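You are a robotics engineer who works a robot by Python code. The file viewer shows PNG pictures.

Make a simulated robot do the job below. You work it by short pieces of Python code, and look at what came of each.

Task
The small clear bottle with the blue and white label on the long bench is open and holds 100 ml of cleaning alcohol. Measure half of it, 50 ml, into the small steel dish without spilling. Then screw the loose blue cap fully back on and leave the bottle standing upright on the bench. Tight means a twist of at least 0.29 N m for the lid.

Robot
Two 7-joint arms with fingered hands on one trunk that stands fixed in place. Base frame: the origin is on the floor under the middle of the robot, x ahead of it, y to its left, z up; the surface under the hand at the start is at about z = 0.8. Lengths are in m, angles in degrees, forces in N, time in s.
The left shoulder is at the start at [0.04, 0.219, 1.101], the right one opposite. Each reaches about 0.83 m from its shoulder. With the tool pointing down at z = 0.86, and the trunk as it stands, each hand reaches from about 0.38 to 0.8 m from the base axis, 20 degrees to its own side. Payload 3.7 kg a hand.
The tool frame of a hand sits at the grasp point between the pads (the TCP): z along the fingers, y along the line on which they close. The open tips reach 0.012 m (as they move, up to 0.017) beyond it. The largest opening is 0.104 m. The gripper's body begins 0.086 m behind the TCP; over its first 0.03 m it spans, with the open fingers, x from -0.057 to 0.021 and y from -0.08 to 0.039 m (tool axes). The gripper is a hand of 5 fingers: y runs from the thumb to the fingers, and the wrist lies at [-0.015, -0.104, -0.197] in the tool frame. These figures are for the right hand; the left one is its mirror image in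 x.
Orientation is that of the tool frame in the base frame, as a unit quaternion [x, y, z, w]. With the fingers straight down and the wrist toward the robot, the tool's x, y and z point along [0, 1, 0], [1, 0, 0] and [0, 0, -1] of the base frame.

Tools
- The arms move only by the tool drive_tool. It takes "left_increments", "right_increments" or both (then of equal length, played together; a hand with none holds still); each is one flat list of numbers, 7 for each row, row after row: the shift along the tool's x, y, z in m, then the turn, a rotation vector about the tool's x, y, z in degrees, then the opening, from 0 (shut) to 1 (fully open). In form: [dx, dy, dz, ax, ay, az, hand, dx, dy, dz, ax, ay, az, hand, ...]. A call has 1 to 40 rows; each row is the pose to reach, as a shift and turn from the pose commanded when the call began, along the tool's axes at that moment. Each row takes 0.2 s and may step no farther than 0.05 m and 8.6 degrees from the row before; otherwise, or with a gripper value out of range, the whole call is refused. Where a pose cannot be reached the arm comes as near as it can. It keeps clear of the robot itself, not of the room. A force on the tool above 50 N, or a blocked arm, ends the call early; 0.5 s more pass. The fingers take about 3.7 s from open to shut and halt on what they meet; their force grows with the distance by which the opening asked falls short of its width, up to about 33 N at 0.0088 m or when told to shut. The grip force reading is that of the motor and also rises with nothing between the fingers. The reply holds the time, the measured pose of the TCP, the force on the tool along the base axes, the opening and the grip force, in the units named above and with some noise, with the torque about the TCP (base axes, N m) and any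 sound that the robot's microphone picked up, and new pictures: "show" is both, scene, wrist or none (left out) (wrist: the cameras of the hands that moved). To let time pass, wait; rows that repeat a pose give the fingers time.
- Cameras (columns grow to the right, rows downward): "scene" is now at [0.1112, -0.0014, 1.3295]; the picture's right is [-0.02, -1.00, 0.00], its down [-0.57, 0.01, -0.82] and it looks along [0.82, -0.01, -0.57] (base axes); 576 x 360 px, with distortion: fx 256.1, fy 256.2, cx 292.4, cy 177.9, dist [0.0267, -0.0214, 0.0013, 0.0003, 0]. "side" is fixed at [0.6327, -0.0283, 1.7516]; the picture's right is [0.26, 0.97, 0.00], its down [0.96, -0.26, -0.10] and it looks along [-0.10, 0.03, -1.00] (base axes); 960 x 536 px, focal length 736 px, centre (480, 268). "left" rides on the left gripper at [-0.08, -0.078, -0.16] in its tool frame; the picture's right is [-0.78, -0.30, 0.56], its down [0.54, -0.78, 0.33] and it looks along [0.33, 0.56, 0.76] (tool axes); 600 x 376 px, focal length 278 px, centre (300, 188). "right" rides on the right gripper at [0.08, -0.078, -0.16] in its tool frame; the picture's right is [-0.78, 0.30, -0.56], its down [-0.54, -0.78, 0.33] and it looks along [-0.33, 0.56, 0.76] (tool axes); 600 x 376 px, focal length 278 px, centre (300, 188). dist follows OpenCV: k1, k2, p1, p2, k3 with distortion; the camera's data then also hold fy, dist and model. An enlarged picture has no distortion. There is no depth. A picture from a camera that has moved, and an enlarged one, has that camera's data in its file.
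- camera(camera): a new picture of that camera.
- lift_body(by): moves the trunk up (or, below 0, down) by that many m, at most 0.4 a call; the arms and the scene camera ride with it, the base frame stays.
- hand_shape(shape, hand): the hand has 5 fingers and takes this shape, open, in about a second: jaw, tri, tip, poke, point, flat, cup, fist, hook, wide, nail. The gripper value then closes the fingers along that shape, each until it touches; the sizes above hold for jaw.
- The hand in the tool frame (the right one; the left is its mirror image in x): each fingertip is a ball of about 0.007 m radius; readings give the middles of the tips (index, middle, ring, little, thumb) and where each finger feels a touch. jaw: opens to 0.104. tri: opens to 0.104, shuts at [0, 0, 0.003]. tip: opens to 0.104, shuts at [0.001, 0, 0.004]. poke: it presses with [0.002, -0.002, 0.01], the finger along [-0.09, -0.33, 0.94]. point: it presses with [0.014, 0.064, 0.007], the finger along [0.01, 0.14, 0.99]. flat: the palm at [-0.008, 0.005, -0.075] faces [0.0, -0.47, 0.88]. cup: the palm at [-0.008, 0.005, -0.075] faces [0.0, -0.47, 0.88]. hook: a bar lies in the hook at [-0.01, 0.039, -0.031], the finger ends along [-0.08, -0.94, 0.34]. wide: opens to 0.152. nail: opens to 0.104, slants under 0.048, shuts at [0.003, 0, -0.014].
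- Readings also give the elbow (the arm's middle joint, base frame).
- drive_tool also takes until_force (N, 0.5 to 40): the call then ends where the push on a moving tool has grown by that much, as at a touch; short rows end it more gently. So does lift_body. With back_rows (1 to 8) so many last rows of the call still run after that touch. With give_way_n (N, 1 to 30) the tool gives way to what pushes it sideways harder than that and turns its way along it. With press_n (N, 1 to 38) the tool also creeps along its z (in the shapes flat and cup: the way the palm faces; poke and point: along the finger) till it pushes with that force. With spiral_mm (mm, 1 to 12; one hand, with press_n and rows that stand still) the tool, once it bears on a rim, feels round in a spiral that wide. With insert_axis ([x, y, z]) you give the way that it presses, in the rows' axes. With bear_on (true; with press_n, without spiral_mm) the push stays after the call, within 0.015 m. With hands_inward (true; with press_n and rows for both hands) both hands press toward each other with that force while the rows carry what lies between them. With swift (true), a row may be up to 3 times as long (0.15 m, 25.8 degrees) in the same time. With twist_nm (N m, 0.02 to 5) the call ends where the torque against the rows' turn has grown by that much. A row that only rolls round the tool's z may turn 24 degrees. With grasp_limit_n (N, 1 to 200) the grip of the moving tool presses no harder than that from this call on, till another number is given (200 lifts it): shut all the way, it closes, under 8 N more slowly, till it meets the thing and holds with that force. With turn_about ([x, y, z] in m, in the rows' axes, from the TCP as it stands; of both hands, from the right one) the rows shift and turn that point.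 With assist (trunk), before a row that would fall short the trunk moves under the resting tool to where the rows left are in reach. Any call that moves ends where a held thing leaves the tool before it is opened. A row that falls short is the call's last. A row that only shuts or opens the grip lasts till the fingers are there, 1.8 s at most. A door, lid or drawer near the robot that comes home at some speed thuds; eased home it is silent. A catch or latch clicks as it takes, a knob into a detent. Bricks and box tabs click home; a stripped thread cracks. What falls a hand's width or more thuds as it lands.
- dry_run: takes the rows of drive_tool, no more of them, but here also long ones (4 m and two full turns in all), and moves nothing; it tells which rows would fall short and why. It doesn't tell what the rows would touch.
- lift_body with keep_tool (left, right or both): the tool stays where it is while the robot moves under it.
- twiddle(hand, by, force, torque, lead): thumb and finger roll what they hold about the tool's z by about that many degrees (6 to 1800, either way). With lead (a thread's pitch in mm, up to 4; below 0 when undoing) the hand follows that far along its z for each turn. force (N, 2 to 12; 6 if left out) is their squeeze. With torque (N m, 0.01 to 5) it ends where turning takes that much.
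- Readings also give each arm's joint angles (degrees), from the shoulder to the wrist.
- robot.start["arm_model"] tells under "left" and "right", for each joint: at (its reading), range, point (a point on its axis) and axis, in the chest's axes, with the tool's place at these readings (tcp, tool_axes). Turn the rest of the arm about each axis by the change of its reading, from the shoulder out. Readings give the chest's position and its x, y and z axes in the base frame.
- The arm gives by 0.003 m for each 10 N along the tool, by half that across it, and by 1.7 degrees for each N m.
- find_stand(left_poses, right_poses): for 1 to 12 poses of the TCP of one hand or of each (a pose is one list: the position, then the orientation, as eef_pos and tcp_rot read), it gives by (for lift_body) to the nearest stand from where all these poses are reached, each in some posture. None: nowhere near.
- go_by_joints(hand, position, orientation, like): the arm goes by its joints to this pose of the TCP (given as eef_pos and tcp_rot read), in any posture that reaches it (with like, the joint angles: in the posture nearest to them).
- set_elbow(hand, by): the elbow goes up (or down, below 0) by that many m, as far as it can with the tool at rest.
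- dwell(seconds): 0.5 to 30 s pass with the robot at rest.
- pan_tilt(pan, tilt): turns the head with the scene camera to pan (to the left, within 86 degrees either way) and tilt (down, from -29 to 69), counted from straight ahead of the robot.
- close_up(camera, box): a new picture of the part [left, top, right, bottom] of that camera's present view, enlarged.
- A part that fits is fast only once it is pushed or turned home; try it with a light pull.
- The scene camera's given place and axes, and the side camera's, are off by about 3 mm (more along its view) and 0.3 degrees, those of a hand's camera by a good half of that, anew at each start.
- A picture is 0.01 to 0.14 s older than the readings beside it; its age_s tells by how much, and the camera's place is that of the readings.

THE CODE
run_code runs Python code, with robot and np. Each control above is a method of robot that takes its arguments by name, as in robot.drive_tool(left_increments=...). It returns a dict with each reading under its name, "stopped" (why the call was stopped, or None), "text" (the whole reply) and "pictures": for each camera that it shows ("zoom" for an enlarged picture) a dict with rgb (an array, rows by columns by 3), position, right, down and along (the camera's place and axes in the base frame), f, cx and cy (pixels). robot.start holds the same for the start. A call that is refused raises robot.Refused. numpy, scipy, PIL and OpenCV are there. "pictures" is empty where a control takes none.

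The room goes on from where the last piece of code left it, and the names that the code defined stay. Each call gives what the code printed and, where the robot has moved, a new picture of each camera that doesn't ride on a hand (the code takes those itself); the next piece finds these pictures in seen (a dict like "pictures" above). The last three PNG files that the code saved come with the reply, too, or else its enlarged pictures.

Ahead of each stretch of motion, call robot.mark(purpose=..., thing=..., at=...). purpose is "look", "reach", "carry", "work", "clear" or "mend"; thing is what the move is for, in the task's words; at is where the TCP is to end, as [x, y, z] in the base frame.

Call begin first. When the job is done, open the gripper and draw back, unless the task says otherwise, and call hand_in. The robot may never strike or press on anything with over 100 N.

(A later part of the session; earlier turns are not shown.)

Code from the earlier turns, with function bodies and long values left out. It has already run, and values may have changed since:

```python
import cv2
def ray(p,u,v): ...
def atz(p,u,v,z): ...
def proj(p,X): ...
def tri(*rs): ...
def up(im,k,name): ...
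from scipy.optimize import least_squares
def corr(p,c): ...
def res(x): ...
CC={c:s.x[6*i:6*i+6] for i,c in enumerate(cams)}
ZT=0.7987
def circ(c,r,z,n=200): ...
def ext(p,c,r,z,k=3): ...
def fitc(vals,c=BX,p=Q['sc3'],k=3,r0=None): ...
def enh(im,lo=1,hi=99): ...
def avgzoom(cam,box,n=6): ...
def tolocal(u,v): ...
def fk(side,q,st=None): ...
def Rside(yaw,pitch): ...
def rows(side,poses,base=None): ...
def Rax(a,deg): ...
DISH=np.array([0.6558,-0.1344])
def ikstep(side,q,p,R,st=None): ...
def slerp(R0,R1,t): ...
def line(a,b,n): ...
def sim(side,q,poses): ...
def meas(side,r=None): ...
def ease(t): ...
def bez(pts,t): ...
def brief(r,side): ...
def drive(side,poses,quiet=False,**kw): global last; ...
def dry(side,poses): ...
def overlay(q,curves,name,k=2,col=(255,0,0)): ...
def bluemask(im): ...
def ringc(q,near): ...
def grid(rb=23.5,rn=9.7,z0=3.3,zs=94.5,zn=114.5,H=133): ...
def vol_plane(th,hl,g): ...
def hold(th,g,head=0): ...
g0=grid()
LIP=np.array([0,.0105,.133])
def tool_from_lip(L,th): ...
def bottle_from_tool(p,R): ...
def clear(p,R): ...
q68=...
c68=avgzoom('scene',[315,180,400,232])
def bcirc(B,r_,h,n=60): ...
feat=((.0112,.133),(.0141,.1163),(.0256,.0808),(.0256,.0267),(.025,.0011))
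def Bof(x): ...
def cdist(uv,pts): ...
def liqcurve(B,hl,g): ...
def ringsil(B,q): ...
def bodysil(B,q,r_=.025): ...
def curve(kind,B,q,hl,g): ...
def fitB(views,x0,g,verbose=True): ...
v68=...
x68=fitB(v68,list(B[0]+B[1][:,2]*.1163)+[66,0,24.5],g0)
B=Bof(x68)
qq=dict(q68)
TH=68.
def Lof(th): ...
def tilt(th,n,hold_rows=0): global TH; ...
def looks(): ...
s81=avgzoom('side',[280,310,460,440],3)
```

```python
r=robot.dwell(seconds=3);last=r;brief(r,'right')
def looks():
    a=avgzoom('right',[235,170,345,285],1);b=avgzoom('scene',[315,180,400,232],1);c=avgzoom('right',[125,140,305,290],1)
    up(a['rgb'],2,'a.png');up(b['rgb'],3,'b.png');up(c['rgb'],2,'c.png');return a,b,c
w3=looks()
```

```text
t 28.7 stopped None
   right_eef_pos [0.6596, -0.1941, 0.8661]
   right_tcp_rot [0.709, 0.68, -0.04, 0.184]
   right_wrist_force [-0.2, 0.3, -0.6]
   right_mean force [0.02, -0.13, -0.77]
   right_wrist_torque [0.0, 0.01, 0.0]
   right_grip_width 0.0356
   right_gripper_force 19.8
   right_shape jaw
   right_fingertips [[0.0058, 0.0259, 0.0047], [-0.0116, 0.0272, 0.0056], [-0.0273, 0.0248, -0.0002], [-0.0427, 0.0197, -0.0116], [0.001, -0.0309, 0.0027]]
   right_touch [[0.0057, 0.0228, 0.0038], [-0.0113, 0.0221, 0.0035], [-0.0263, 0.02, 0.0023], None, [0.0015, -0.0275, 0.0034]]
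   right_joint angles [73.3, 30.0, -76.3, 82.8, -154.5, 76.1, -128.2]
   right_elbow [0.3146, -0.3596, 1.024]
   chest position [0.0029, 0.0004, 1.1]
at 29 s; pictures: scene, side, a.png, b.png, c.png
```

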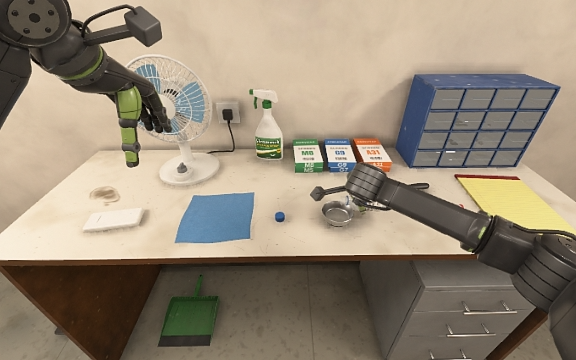

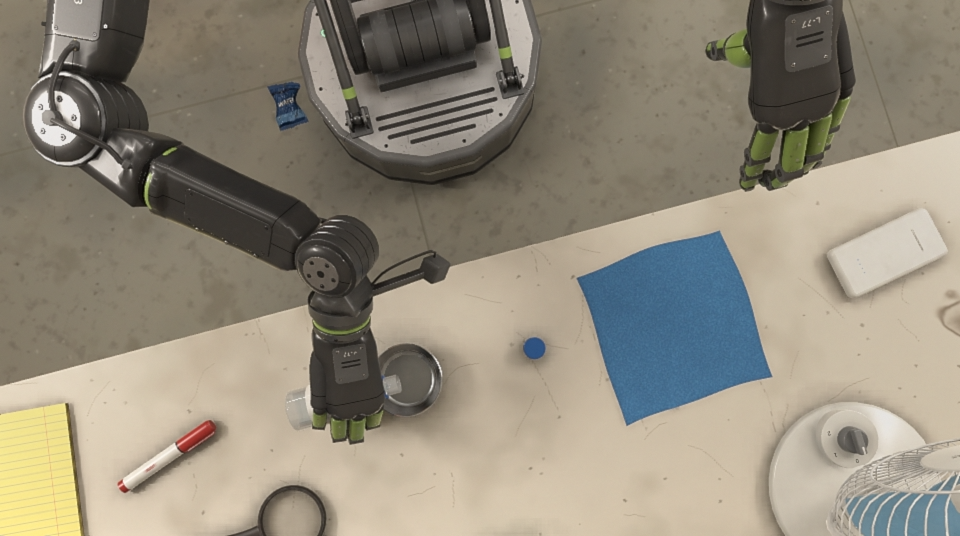

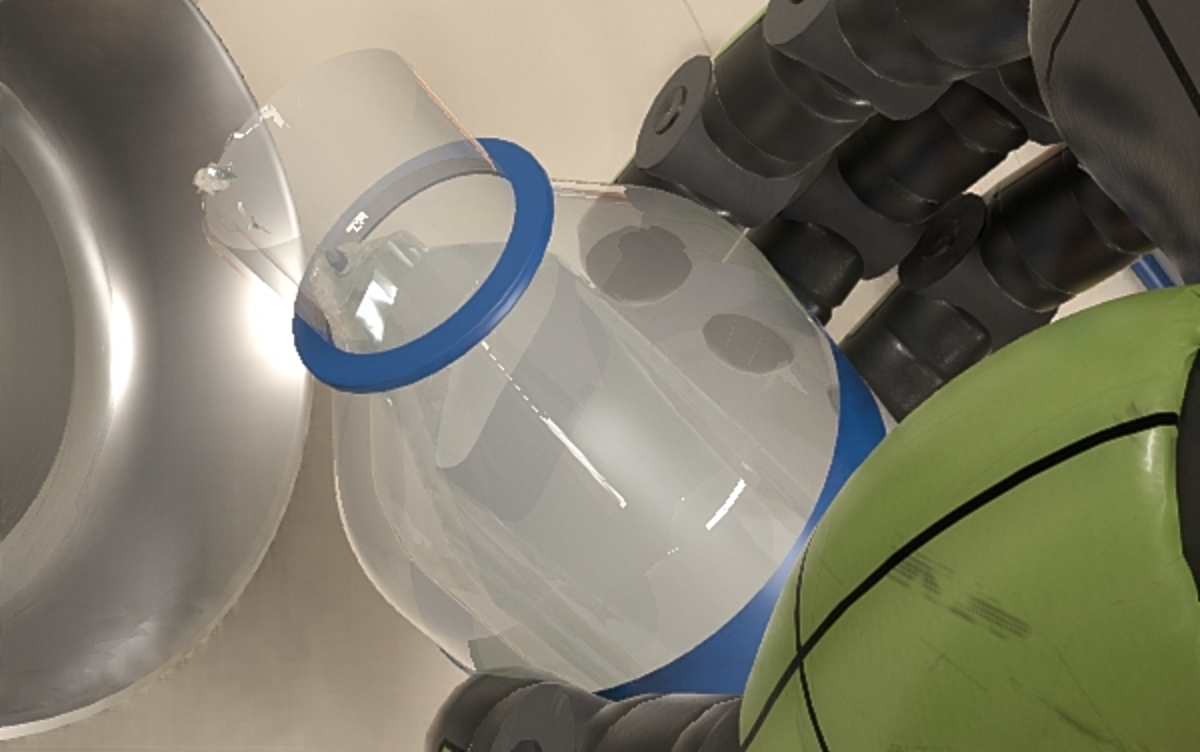

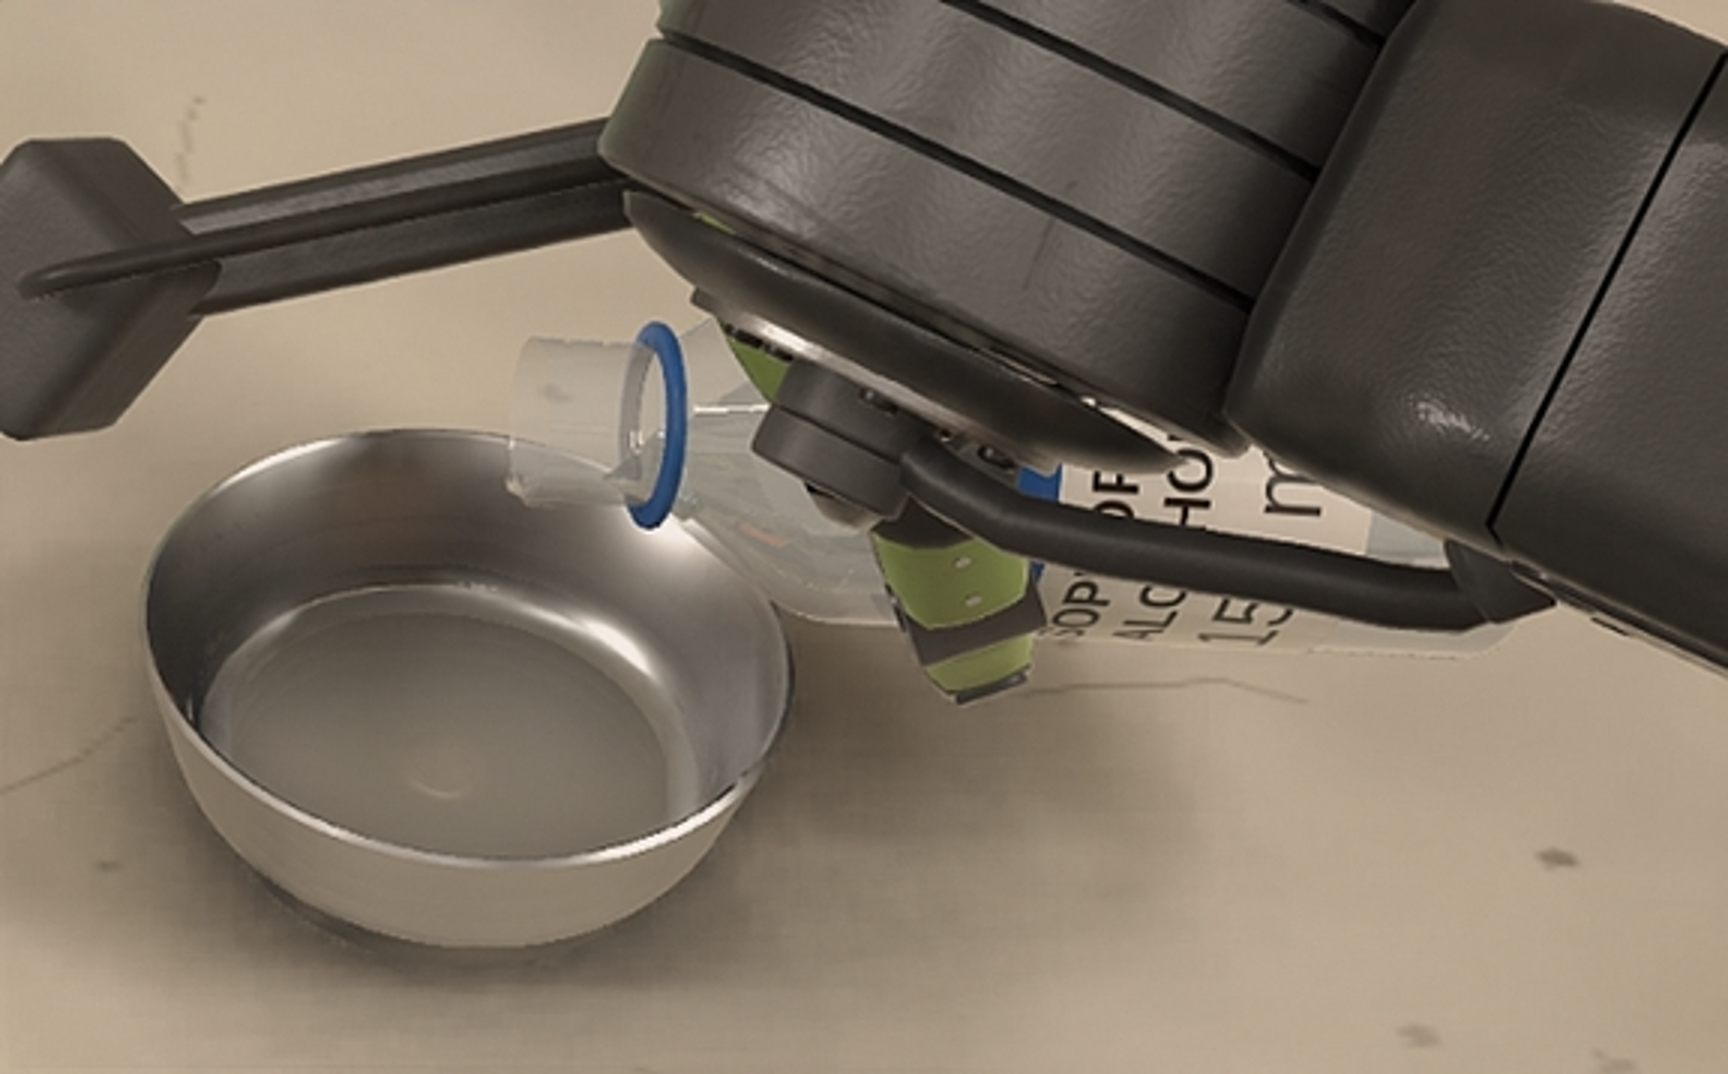

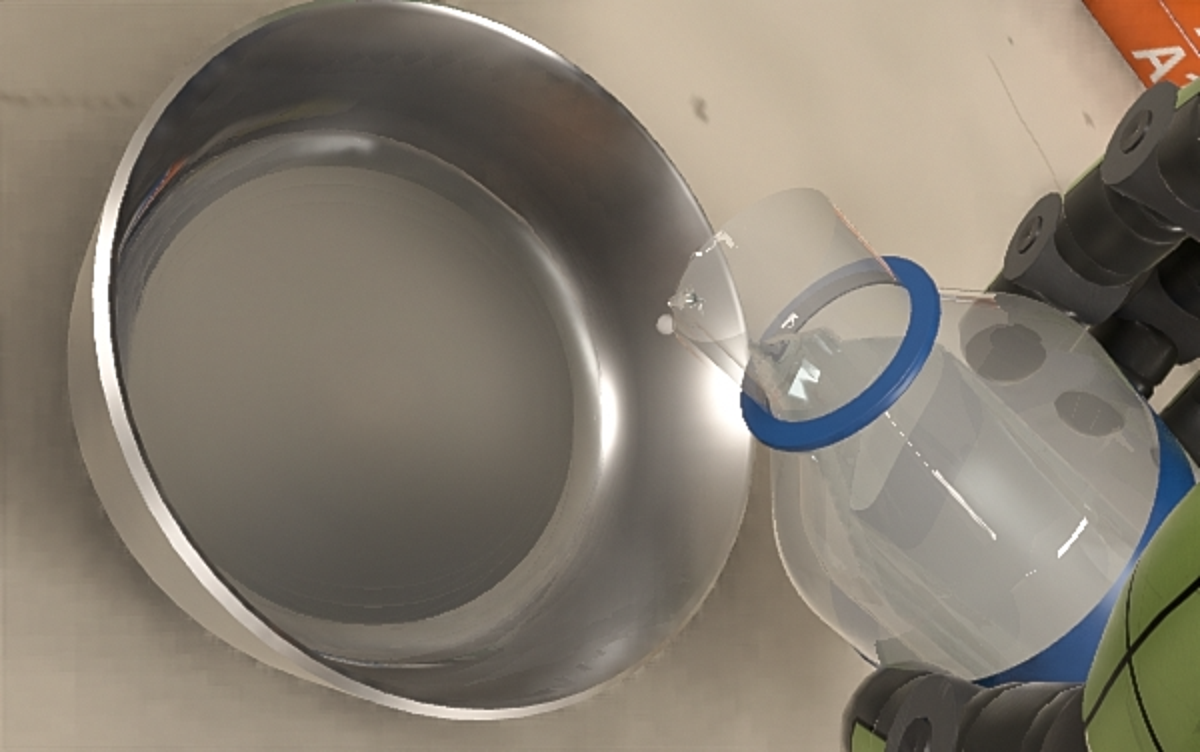

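```python
sd=avgzoom('side',[340,335,470,425],1)
def fitD(views,names,x0):
    n=len(names)
    def f(x,det=False):
        out=[]
        for i,(q,k,o) in enumerate(views):
            q=dict(q);sh=x[2+2*n+3*i:5+2*n+3*i];q['position']=q['position']+sh;out+=list(sh/.001)
            mm=np.linalg.norm(q['position']-[*DISH,.81])/q['f']*1e3
            for kind,pts in o.items():
                j=names.index(kind);e=cdist(proj(q,circ(x[:2],x[2+2*j],x[3+2*j])),np.array(pts)/k)*mm;out+=list(e/.3)
                if det:print(i,kind,e.round(1))
        return np.array(out)
    xx=np.array(list(x0)+[0]*3*len(views),float)
    s=least_squares(lambda u:f(xx+(u-1)*1e-3),np.ones(len(xx)),diff_step=2e-2);x=xx+(s.x-1)*1e-3;f(x,True)
    print(x[:2],{nm:(round(x[2+2*j]*1e3,1),round((x[3+2*j]-ZT)*1e3,1)) for j,nm in enumerate(names)},x[2+2*n:]);return x
dv1=[(w3[2],2,{'rim':[(500,23),(600,85),(680,180),(745,490),(710,590),(650,660),(580,705),(490,720),(400,705),(300,660),(200,572),(138,470),(100,350),(95,260),(120,165),(180,80),(260,20)],
'floor':[(330,166),(230,190),(160,260),(450,205),(530,295),(572,410),(555,520),(490,595),(390,624),(290,605)],
'l1':[(330,128),(240,140),(170,185),(420,148),(500,200),(560,270),(600,340),(621,420),(607,510),(560,595),(490,650),(400,666),(330,658)]}),
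(corr(w3[1],CC['scene']),3,{'rim':[(141,610),(168,525),(250,462),(410,429),(775,610),(796,680),(770,765),(680,835),(520,868),(350,845),(220,770)],
'floor':[(420,627),(330,640),(260,690),(520,640),(610,690),(660,765)],'l1':[(400,586),(300,605),(230,655),(200,715),(500,592),(580,618),(700,730)]})]
xd=fitD(dv1,['rim','floor','l1'],[*DISH,.045,.831,.03,.802,.035,.808])
ringpts=[(492,138),(537,160),(554,213),(528,292),(468,357),(362,393),(312,376),(293,330),(322,243),(398,169)]
v3=[(corr(w3[1],CC['scene']),3,{'ring':[(657,321),(680,350),(689,410),(680,485),(650,529),(627,500),(620,430),(632,350)],'lbot':[(1370,515),(1366,550),(1332,635)],'lsil':[(1070,643),(1290,654),(870,626)],'body':[(1350,654),(1450,659)]}),
(w3[0],2,{'ring':ringpts,'ltop':[(835,345),(841,400),(835,470),(812,535),(768,598),(713,648),(658,676),(600,691)],'liq':[(470,243),(520,243),(565,262),(660,345),(760,430),(825,485),(395,400),(420,480),(455,555),(520,620),(580,675)]})]
B=bottle_from_tool(*meas('right'))
x3=fitB(v3,list(B[0]+B[1][:,2]*.1163)+[85.7,0,1],g0);B=Bof(x3);print('hold',hold(x3[3],g0))
qq=dict(w3[0]);qq['position']=qq['position']+x3[9:12]
qq['rgb']=np.clip((qq['rgb'].astype(float)-[125,120,110])*4,0,255).astype(np.uint8)
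overlay(qq,[bcirc(B,*f) for f in feat[:3]]+[liqcurve(B,x3[5],g0)[::3]],'a.png');up(sd['rgb'],1.5,'b.png')
```

```text
0 rim [-0.  -0.2 -0.8 -0.9 -0.3 -0.2  0.4  0.  -0.6 -0.6 -0.4 -0.5  0.2  0.8
  0.7  0.1  0.4]
0 floor [ 0.6  0.6  0.2  0.2 -0.6  0.3  0.9  0.7 -0.3 -0.8]
0 l1 [-0.5  0.  -0.2 -0.7 -1.1 -1.1 -0.1  1.1  1.   1.2  1.3 -0.  -0.5]
1 rim [ 0.1  0.9  0.7  0.3 -0.4  0.1  0.  -0.4 -0.5  0.3  0.1]
1 floor [-0.5 -0.3 -0.8  0.  -0.1 -0.5]
1 l1 [-0.4 -0.1 -0.5 -0.5  0.1  0.3  0.4]
[ 0.6552 -0.1364] {'rim': (np.float64(45.2), np.float64(32.7)), 'floor': (np.float64(30.8), np.float64(7.8)), 'l1': (np.float64(36.1), np.float64(11.0))} [ 0.0004  0.0008 -0.0009  0.     -0.001   0.0001]
0 ring [-0.2  0.2 -0.2  0.   0.2  0.2 -0.1 -0. ]
0 lbot [-0.3 -0.   0. ]
0 lsil [-0.4 -0.1  0.4]
0 body [-0.2 -0.1]
1 ring [-0.5  0.1  0.7  0.4  0.2  0.3 -0.7 -0.9 -1.  -0.8]
1 ltop [ 0.  -0.4 -0.   0.5  0.7  0.7  0.4 -0.1]
1 liq [-1.5 -1.4 -1.6 -0.9 -0.1  0.5 -0.9 -0.4 -0.8 -2.1 -1.5]
x [ 0.6572 -0.1592  0.8684 86.0218 -1.2463  1.6788 -0.0003 -0.0017  0.0005
  0.0003  0.0017 -0.0005] cost 125.5 vol 77.85381020131854 lip [ 0.6576 -0.1419  0.8591]
hold 67.10664698637568
at 30 s; pictures: a.png, b.png
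```

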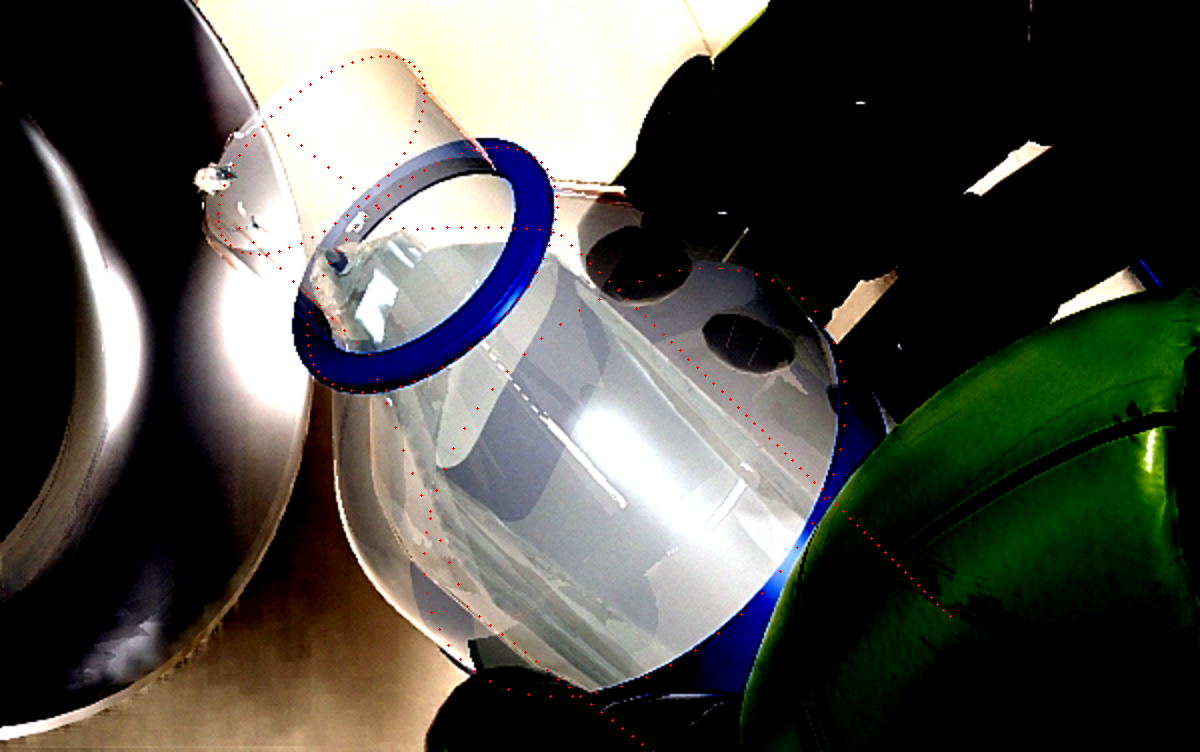

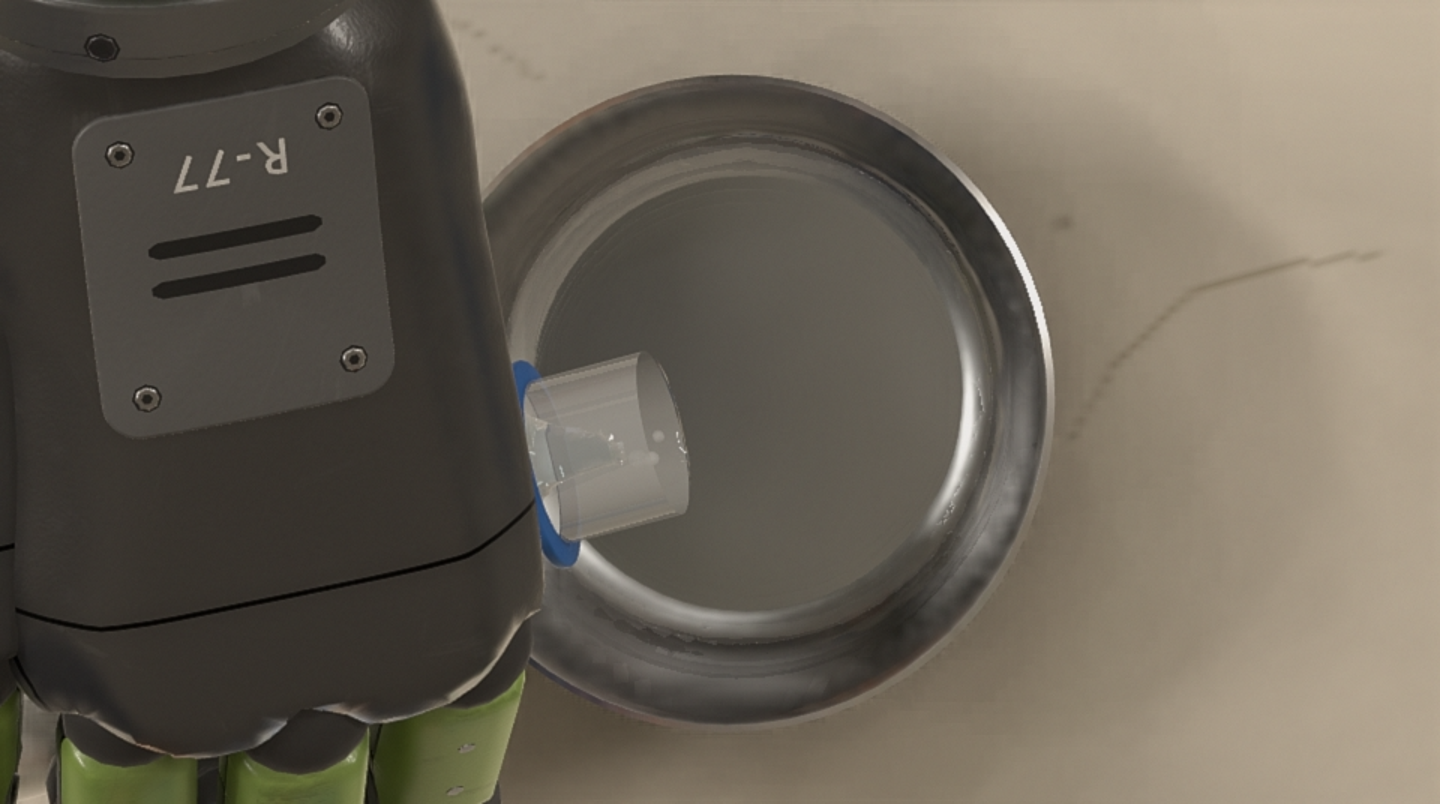

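```python
wa=avgzoom('right',[235,170,345,285],2);wd=avgzoom('right',[105,135,265,290],2);sc=avgzoom('scene',[318,198,362,230],2)
def clahe(im,c=4,t=4):
    l=cv2.cvtColor(im,cv2.COLOR_RGB2LAB).astype(float);l[...,1:]=128+(l[...,1:]-l[...,1:].mean((0,1)))*4;l=np.clip(l,0,255).astype(np.uint8)
    l[...,0]=cv2.createCLAHE(c,(t,t)).apply(l[...,0]);return cv2.cvtColor(l,cv2.COLOR_LAB2RGB)
up(clahe(wa['rgb']),2.5,'a.png');up(clahe(wd['rgb'],3),2.5,'b.png');up(clahe(sc['rgb'],3),2.5,'c.png')
```

```text
at 30 s; pictures: a.png, b.png, c.png
```

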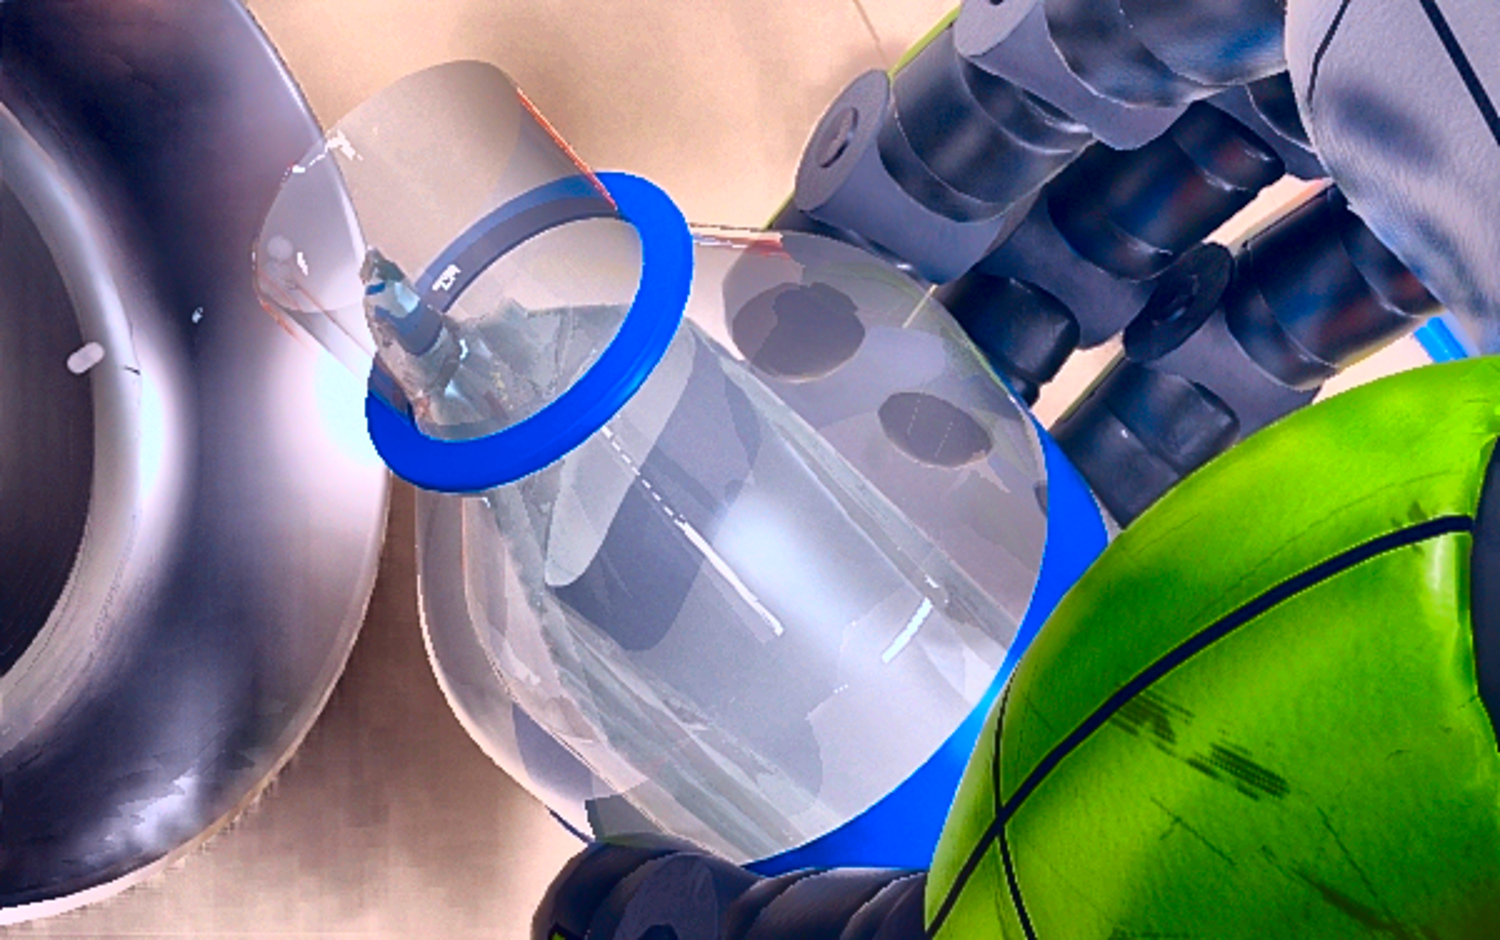

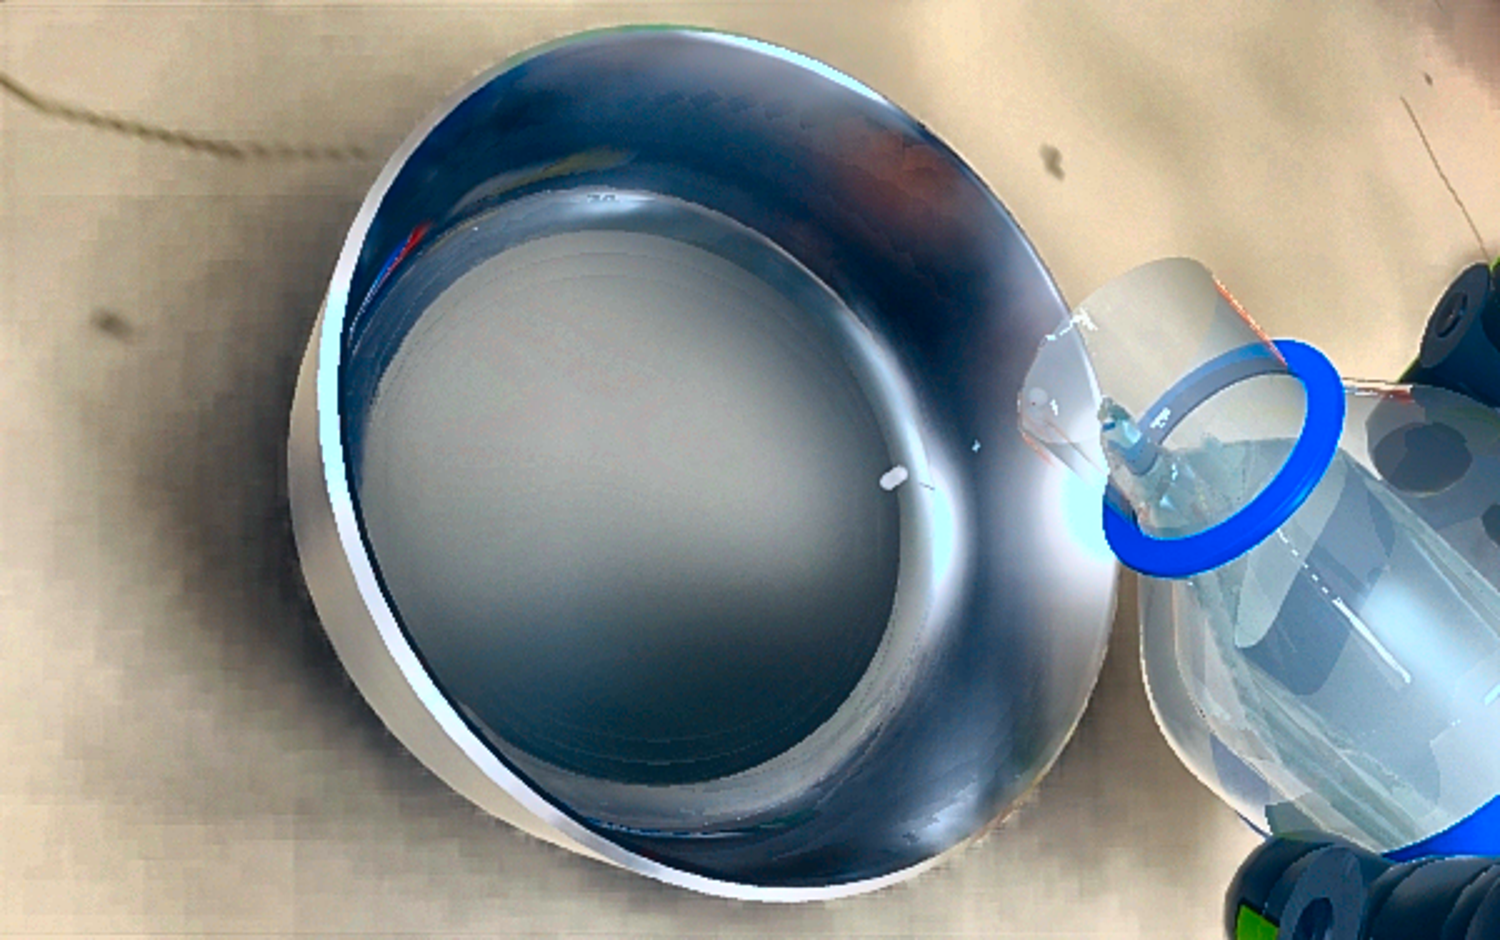

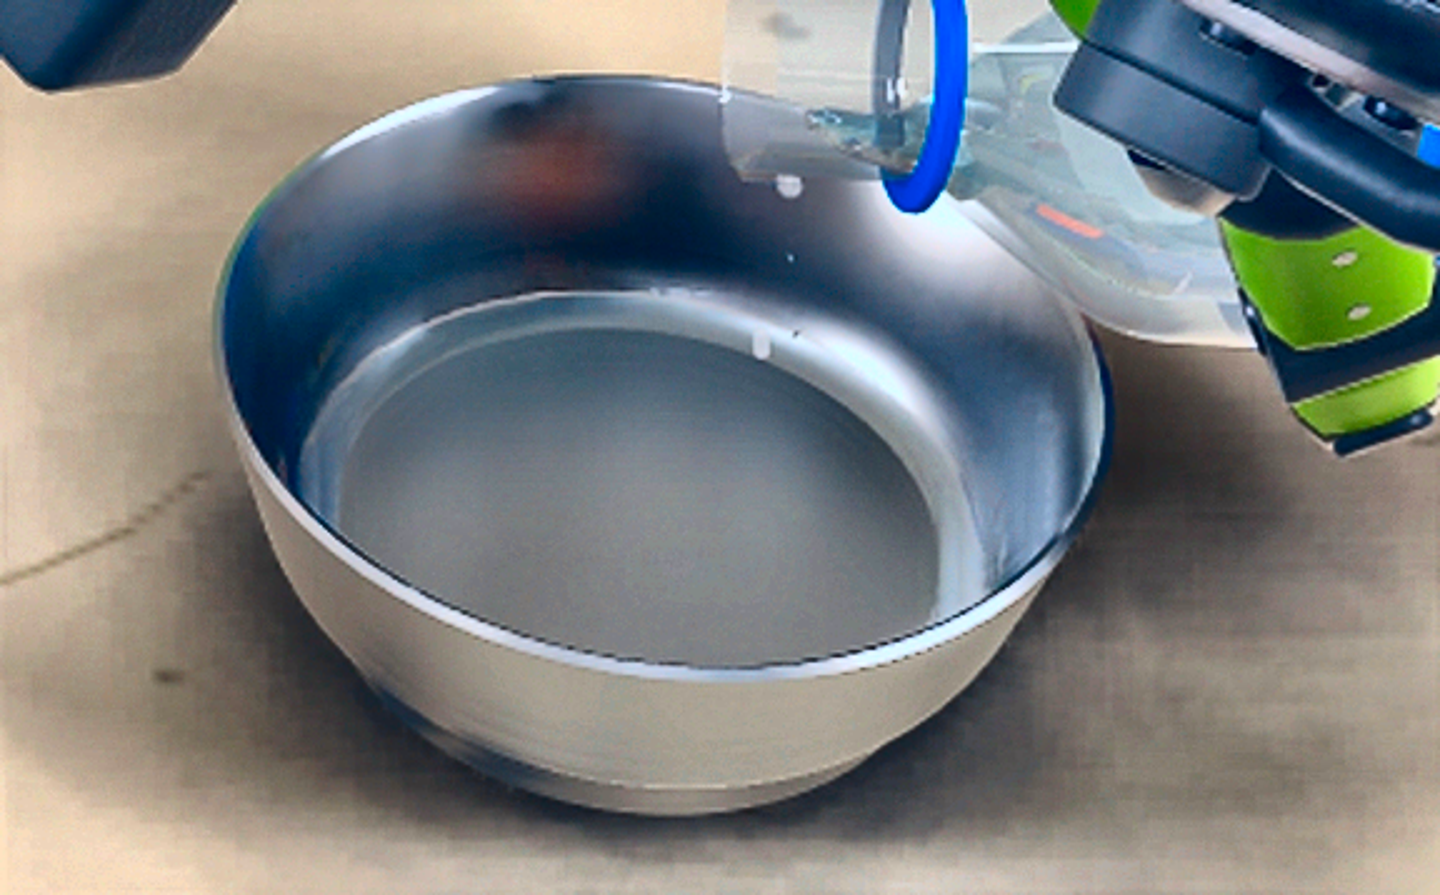

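```python
k=2/2.5
v3=[(corr(w3[1],CC['scene']),3,{'ring':[(657,321),(680,350),(689,410),(680,485),(650,529),(627,500),(620,430),(632,350)],'lbot':[(1370,515),(1366,550),(1332,635)],'lsil':[(1070,643),(1290,654),(870,626)],'body':[(1350,654),(1450,659)]}),
(wa,2.5,{'ring':[(612,172),(670,198),(693,262),(665,360),(590,440),(455,492),(392,470),(366,410),(420,275),(520,197)],'mouth':[(465,60),(380,88),(320,137),(262,230)],
'ltop':[(1040,428),(1048,500),(1040,580),(1012,655),(965,730),(900,790),(830,833),(750,863)],
'liq':[(540,309),(620,305),(700,330),(800,410),(900,490),(1030,600),(465,520),(470,600),(510,690),(590,760),(680,830)]})]
B=bottle_from_tool(*meas('right'))
x3=fitB(v3,list(B[0]+B[1][:,2]*.1163)+[85.7,0,1],g0);B=Bof(x3);print('hold',hold(x3[3],g0))
qq=dict(wa);qq['position']=qq['position']+x3[9:12];qq['rgb']=clahe(qq['rgb'])
overlay(qq,[bcirc(B,*f) for f in feat[:3]]+[liqcurve(B,x3[5],g0)[::3]],'a.png')
dv1=[(wd,2.5,{'rim':[(660,25),(800,50),(920,118),(1020,230),(1075,325),(1115,620),(1080,720),(1010,815),(910,878),(790,903),(660,885),(520,805),(410,675),(340,520),(318,390),(340,260),(410,135),(530,52)],
'floor':[(610,230),(500,255),(410,335),(720,255),(820,335),(885,450),(900,560),(865,680),(790,755),(680,785),(560,762)],
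'l1':[(600,186),(480,212),(390,285),(720,215),(820,280),(890,360),(972,560),(945,670),(880,765),(800,815),(700,836),(610,826)]}),
(corr(sc,CC['scene']),2.5,{'rim':[(213,330),(255,215),(370,120),(590,73),(1095,335),(1114,420),(1080,530),(960,635),(740,683),(520,650),(330,555),(240,440)],
'l1':[(600,290),(460,310),(350,370),(300,470),(750,310),(870,370)]})]
xd=fitD(dv1,['rim','floor','l1'],[*DISH,.045,.831,.03,.802,.035,.808])
qq=dict(wd);qq['position']=qq['position']+xd[8:11];qq['rgb']=clahe(qq['rgb'],2)
overlay(qq,[circ(xd[:2],xd[2+2*j],xd[3+2*j],70) for j in range(3)],'b.png')
qq=corr(sc,CC['scene']);qq['position']=qq['position']+xd[11:14]
overlay(qq,[circ(xd[:2],xd[2+2*j],xd[3+2*j],70) for j in range(3)],'c.png')
```

```text
0 ring [-0.2  0.5  0.3  0.5  0.3  0.5  0.4  0.3]
0 lbot [-0.3  0.1  0.4]
0 lsil [-0.3 -0.1  0.5]
0 body [-0.2 -0.1]
1 ring [ 0.3  0.2  0.4  0.   0.2  0.3 -0.1  0.   0.1  0.4]
1 mouth [0.1 0.3 0.3 0.2]
1 ltop [-0.1 -0.4 -0.1  0.1  0.4  0.2  0.1  0.1]
1 liq [-0.9 -1.3 -0.2  0.3  0.8  1.3 -0.3  1.3  1.  -1.4 -1.3]
x [ 0.6551 -0.1577  0.8703 84.5789  0.4928  1.4279  0.0001 -0.0009  0.0003
 -0.0001  0.0009 -0.0003] cost 80.4 vol 69.40400257295084 lip [ 0.655  -0.1401  0.8614]
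hold 76.65770441622605
0 rim [ 0.2  0.3  0.3 -0.5 -0.6 -0.4 -0.6 -0.6 -0.6 -0.4  0.1 -0.1 -0.5 -0.2
  0.5  0.5  0.6  0.1]
0 floor [ 0.5  0.5  0.4  0.4 -0.3 -0.5 -0.3  0.1  0.1 -0.4 -0.6]
0 l1 [-0.5 -0.2 -0.3 -1.1 -1.3 -1.   2.5  2.1  1.7  0.9  0.1 -0.5]
1 rim [ 0.2  0.2  0.7  0.7  0.1  0.1 -0.3 -0.1 -0.2 -0.2  0.4 -0. ]
1 l1 [-0.6 -0.6 -0.3 -0.7 -0.1 -0.3]
[ 0.6546 -0.1362] {'rim': (np.float64(45.1), np.float64(33.2)), 'floor': (np.float64(30.6), np.float64(9.7)), 'l1': (np.float64(35.8), np.float64(12.4))} [ 0.0007  0.0007 -0.0013  0.0002 -0.0011  0.0004]
at 30 s; pictures: a.png, b.png, c.png
```

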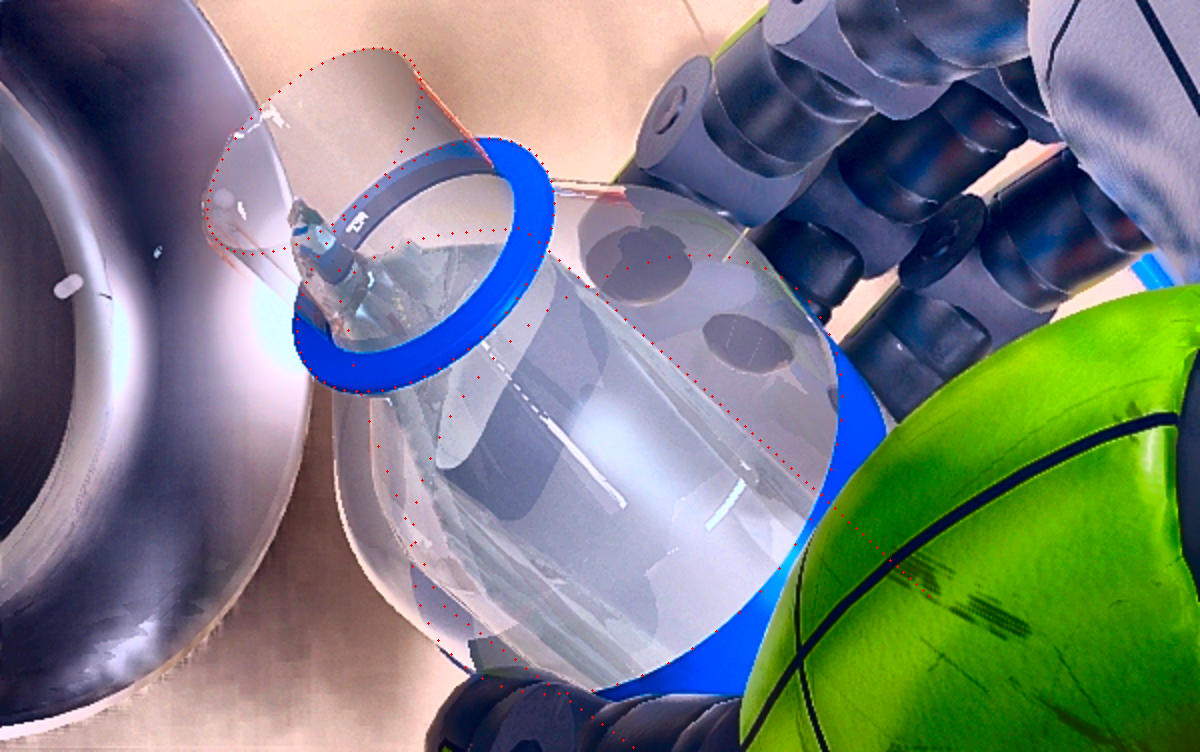

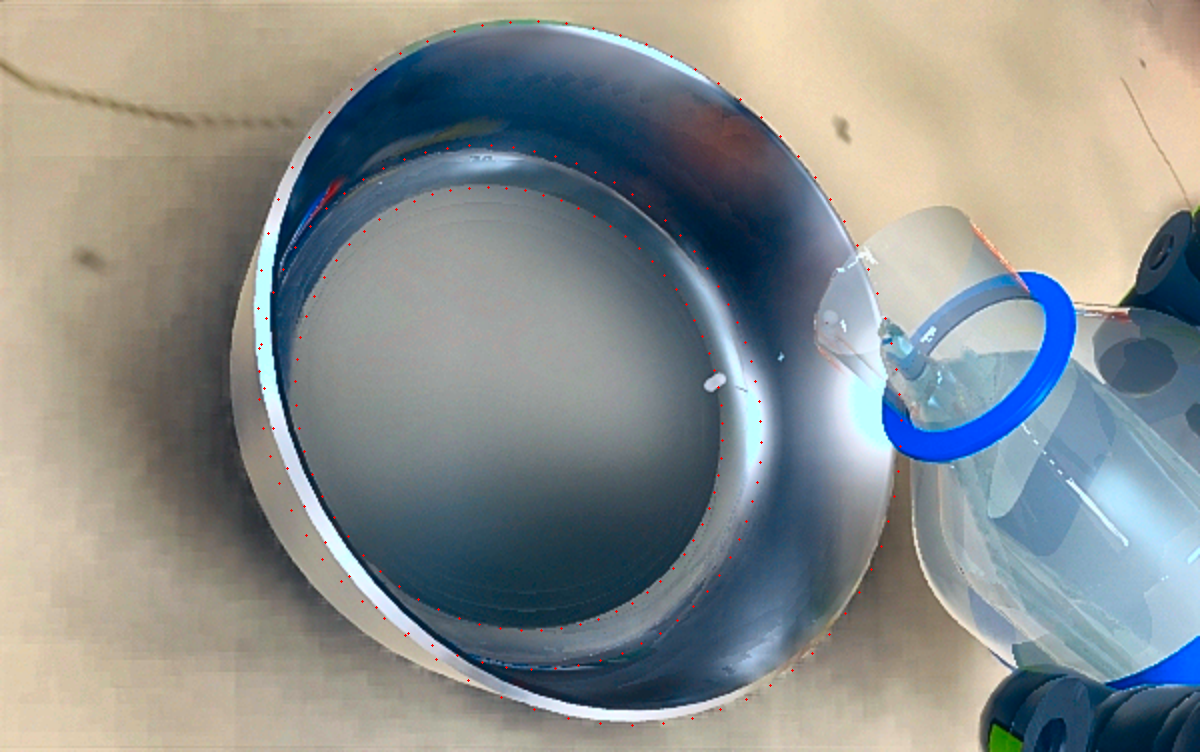

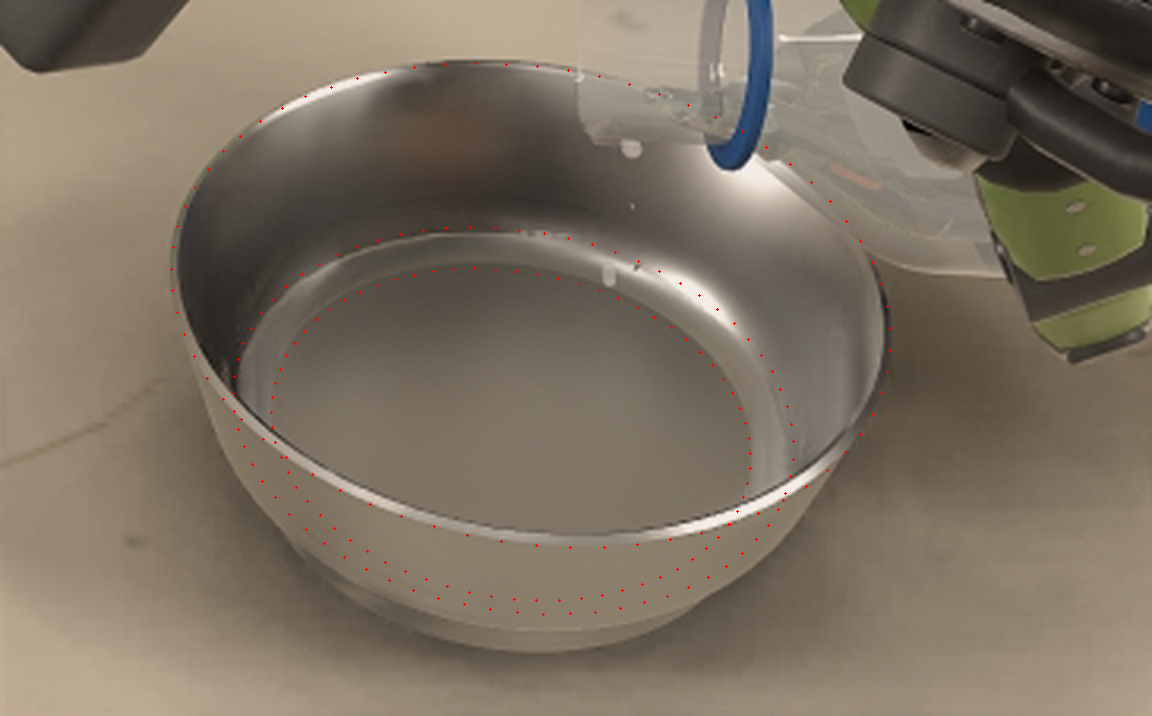

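```python
A=c68['rgb'].astype(np.float32);Bn=avgzoom('scene',[315,180,400,232],4)['rgb'].astype(np.float32)
def align(A,Bn,mask):
    W=np.eye(2,3,dtype=np.float32)
    _,W=cv2.findTransformECC(A.mean(2),Bn.mean(2),W,cv2.MOTION_TRANSLATION,(3,100,1e-6),mask,3);print(W[:,2])
    return cv2.warpAffine(Bn,W,A.shape[1::-1],flags=cv2.INTER_CUBIC|cv2.WARP_INVERSE_MAP)
m=np.zeros(A.shape[:2],np.uint8);m[270:330,40:270]=1;m[150:280,40:62]=1;m[215:270,248:280]=1
def dishdiff(Bn,name):
    Ba=align(A,Bn,m);Ba*=A[320:350,20:100].mean((0,1))/Ba[320:350,20:100].mean((0,1))
    D=cv2.GaussianBlur(Ba-A,(0,0),.7);up(np.clip(128+D[130:330,30:280]*7,0,255).astype(np.uint8),5,name)
dishdiff(Bn,'a.png')
s3=avgzoom('side',[280,310,460,440],4);S0=s81['rgb'].astype(np.float32);S1=s3['rgb'].astype(np.float32);S1*=S0[:,850:].mean((0,1))/S1[:,850:].mean((0,1))
up(np.clip(128+cv2.GaussianBlur(S1-S0,(0,0),.7)[120:460,470:800]*7,0,255).astype(np.uint8),3,'b.png')
sb=avgzoom('side',[275,370,335,440],3);up(clahe(sb['rgb'],3),1.5,'c.png')
```

```text
[ 0.5609 -0.5216]
at 30 s; pictures: a.png, b.png, c.png
```

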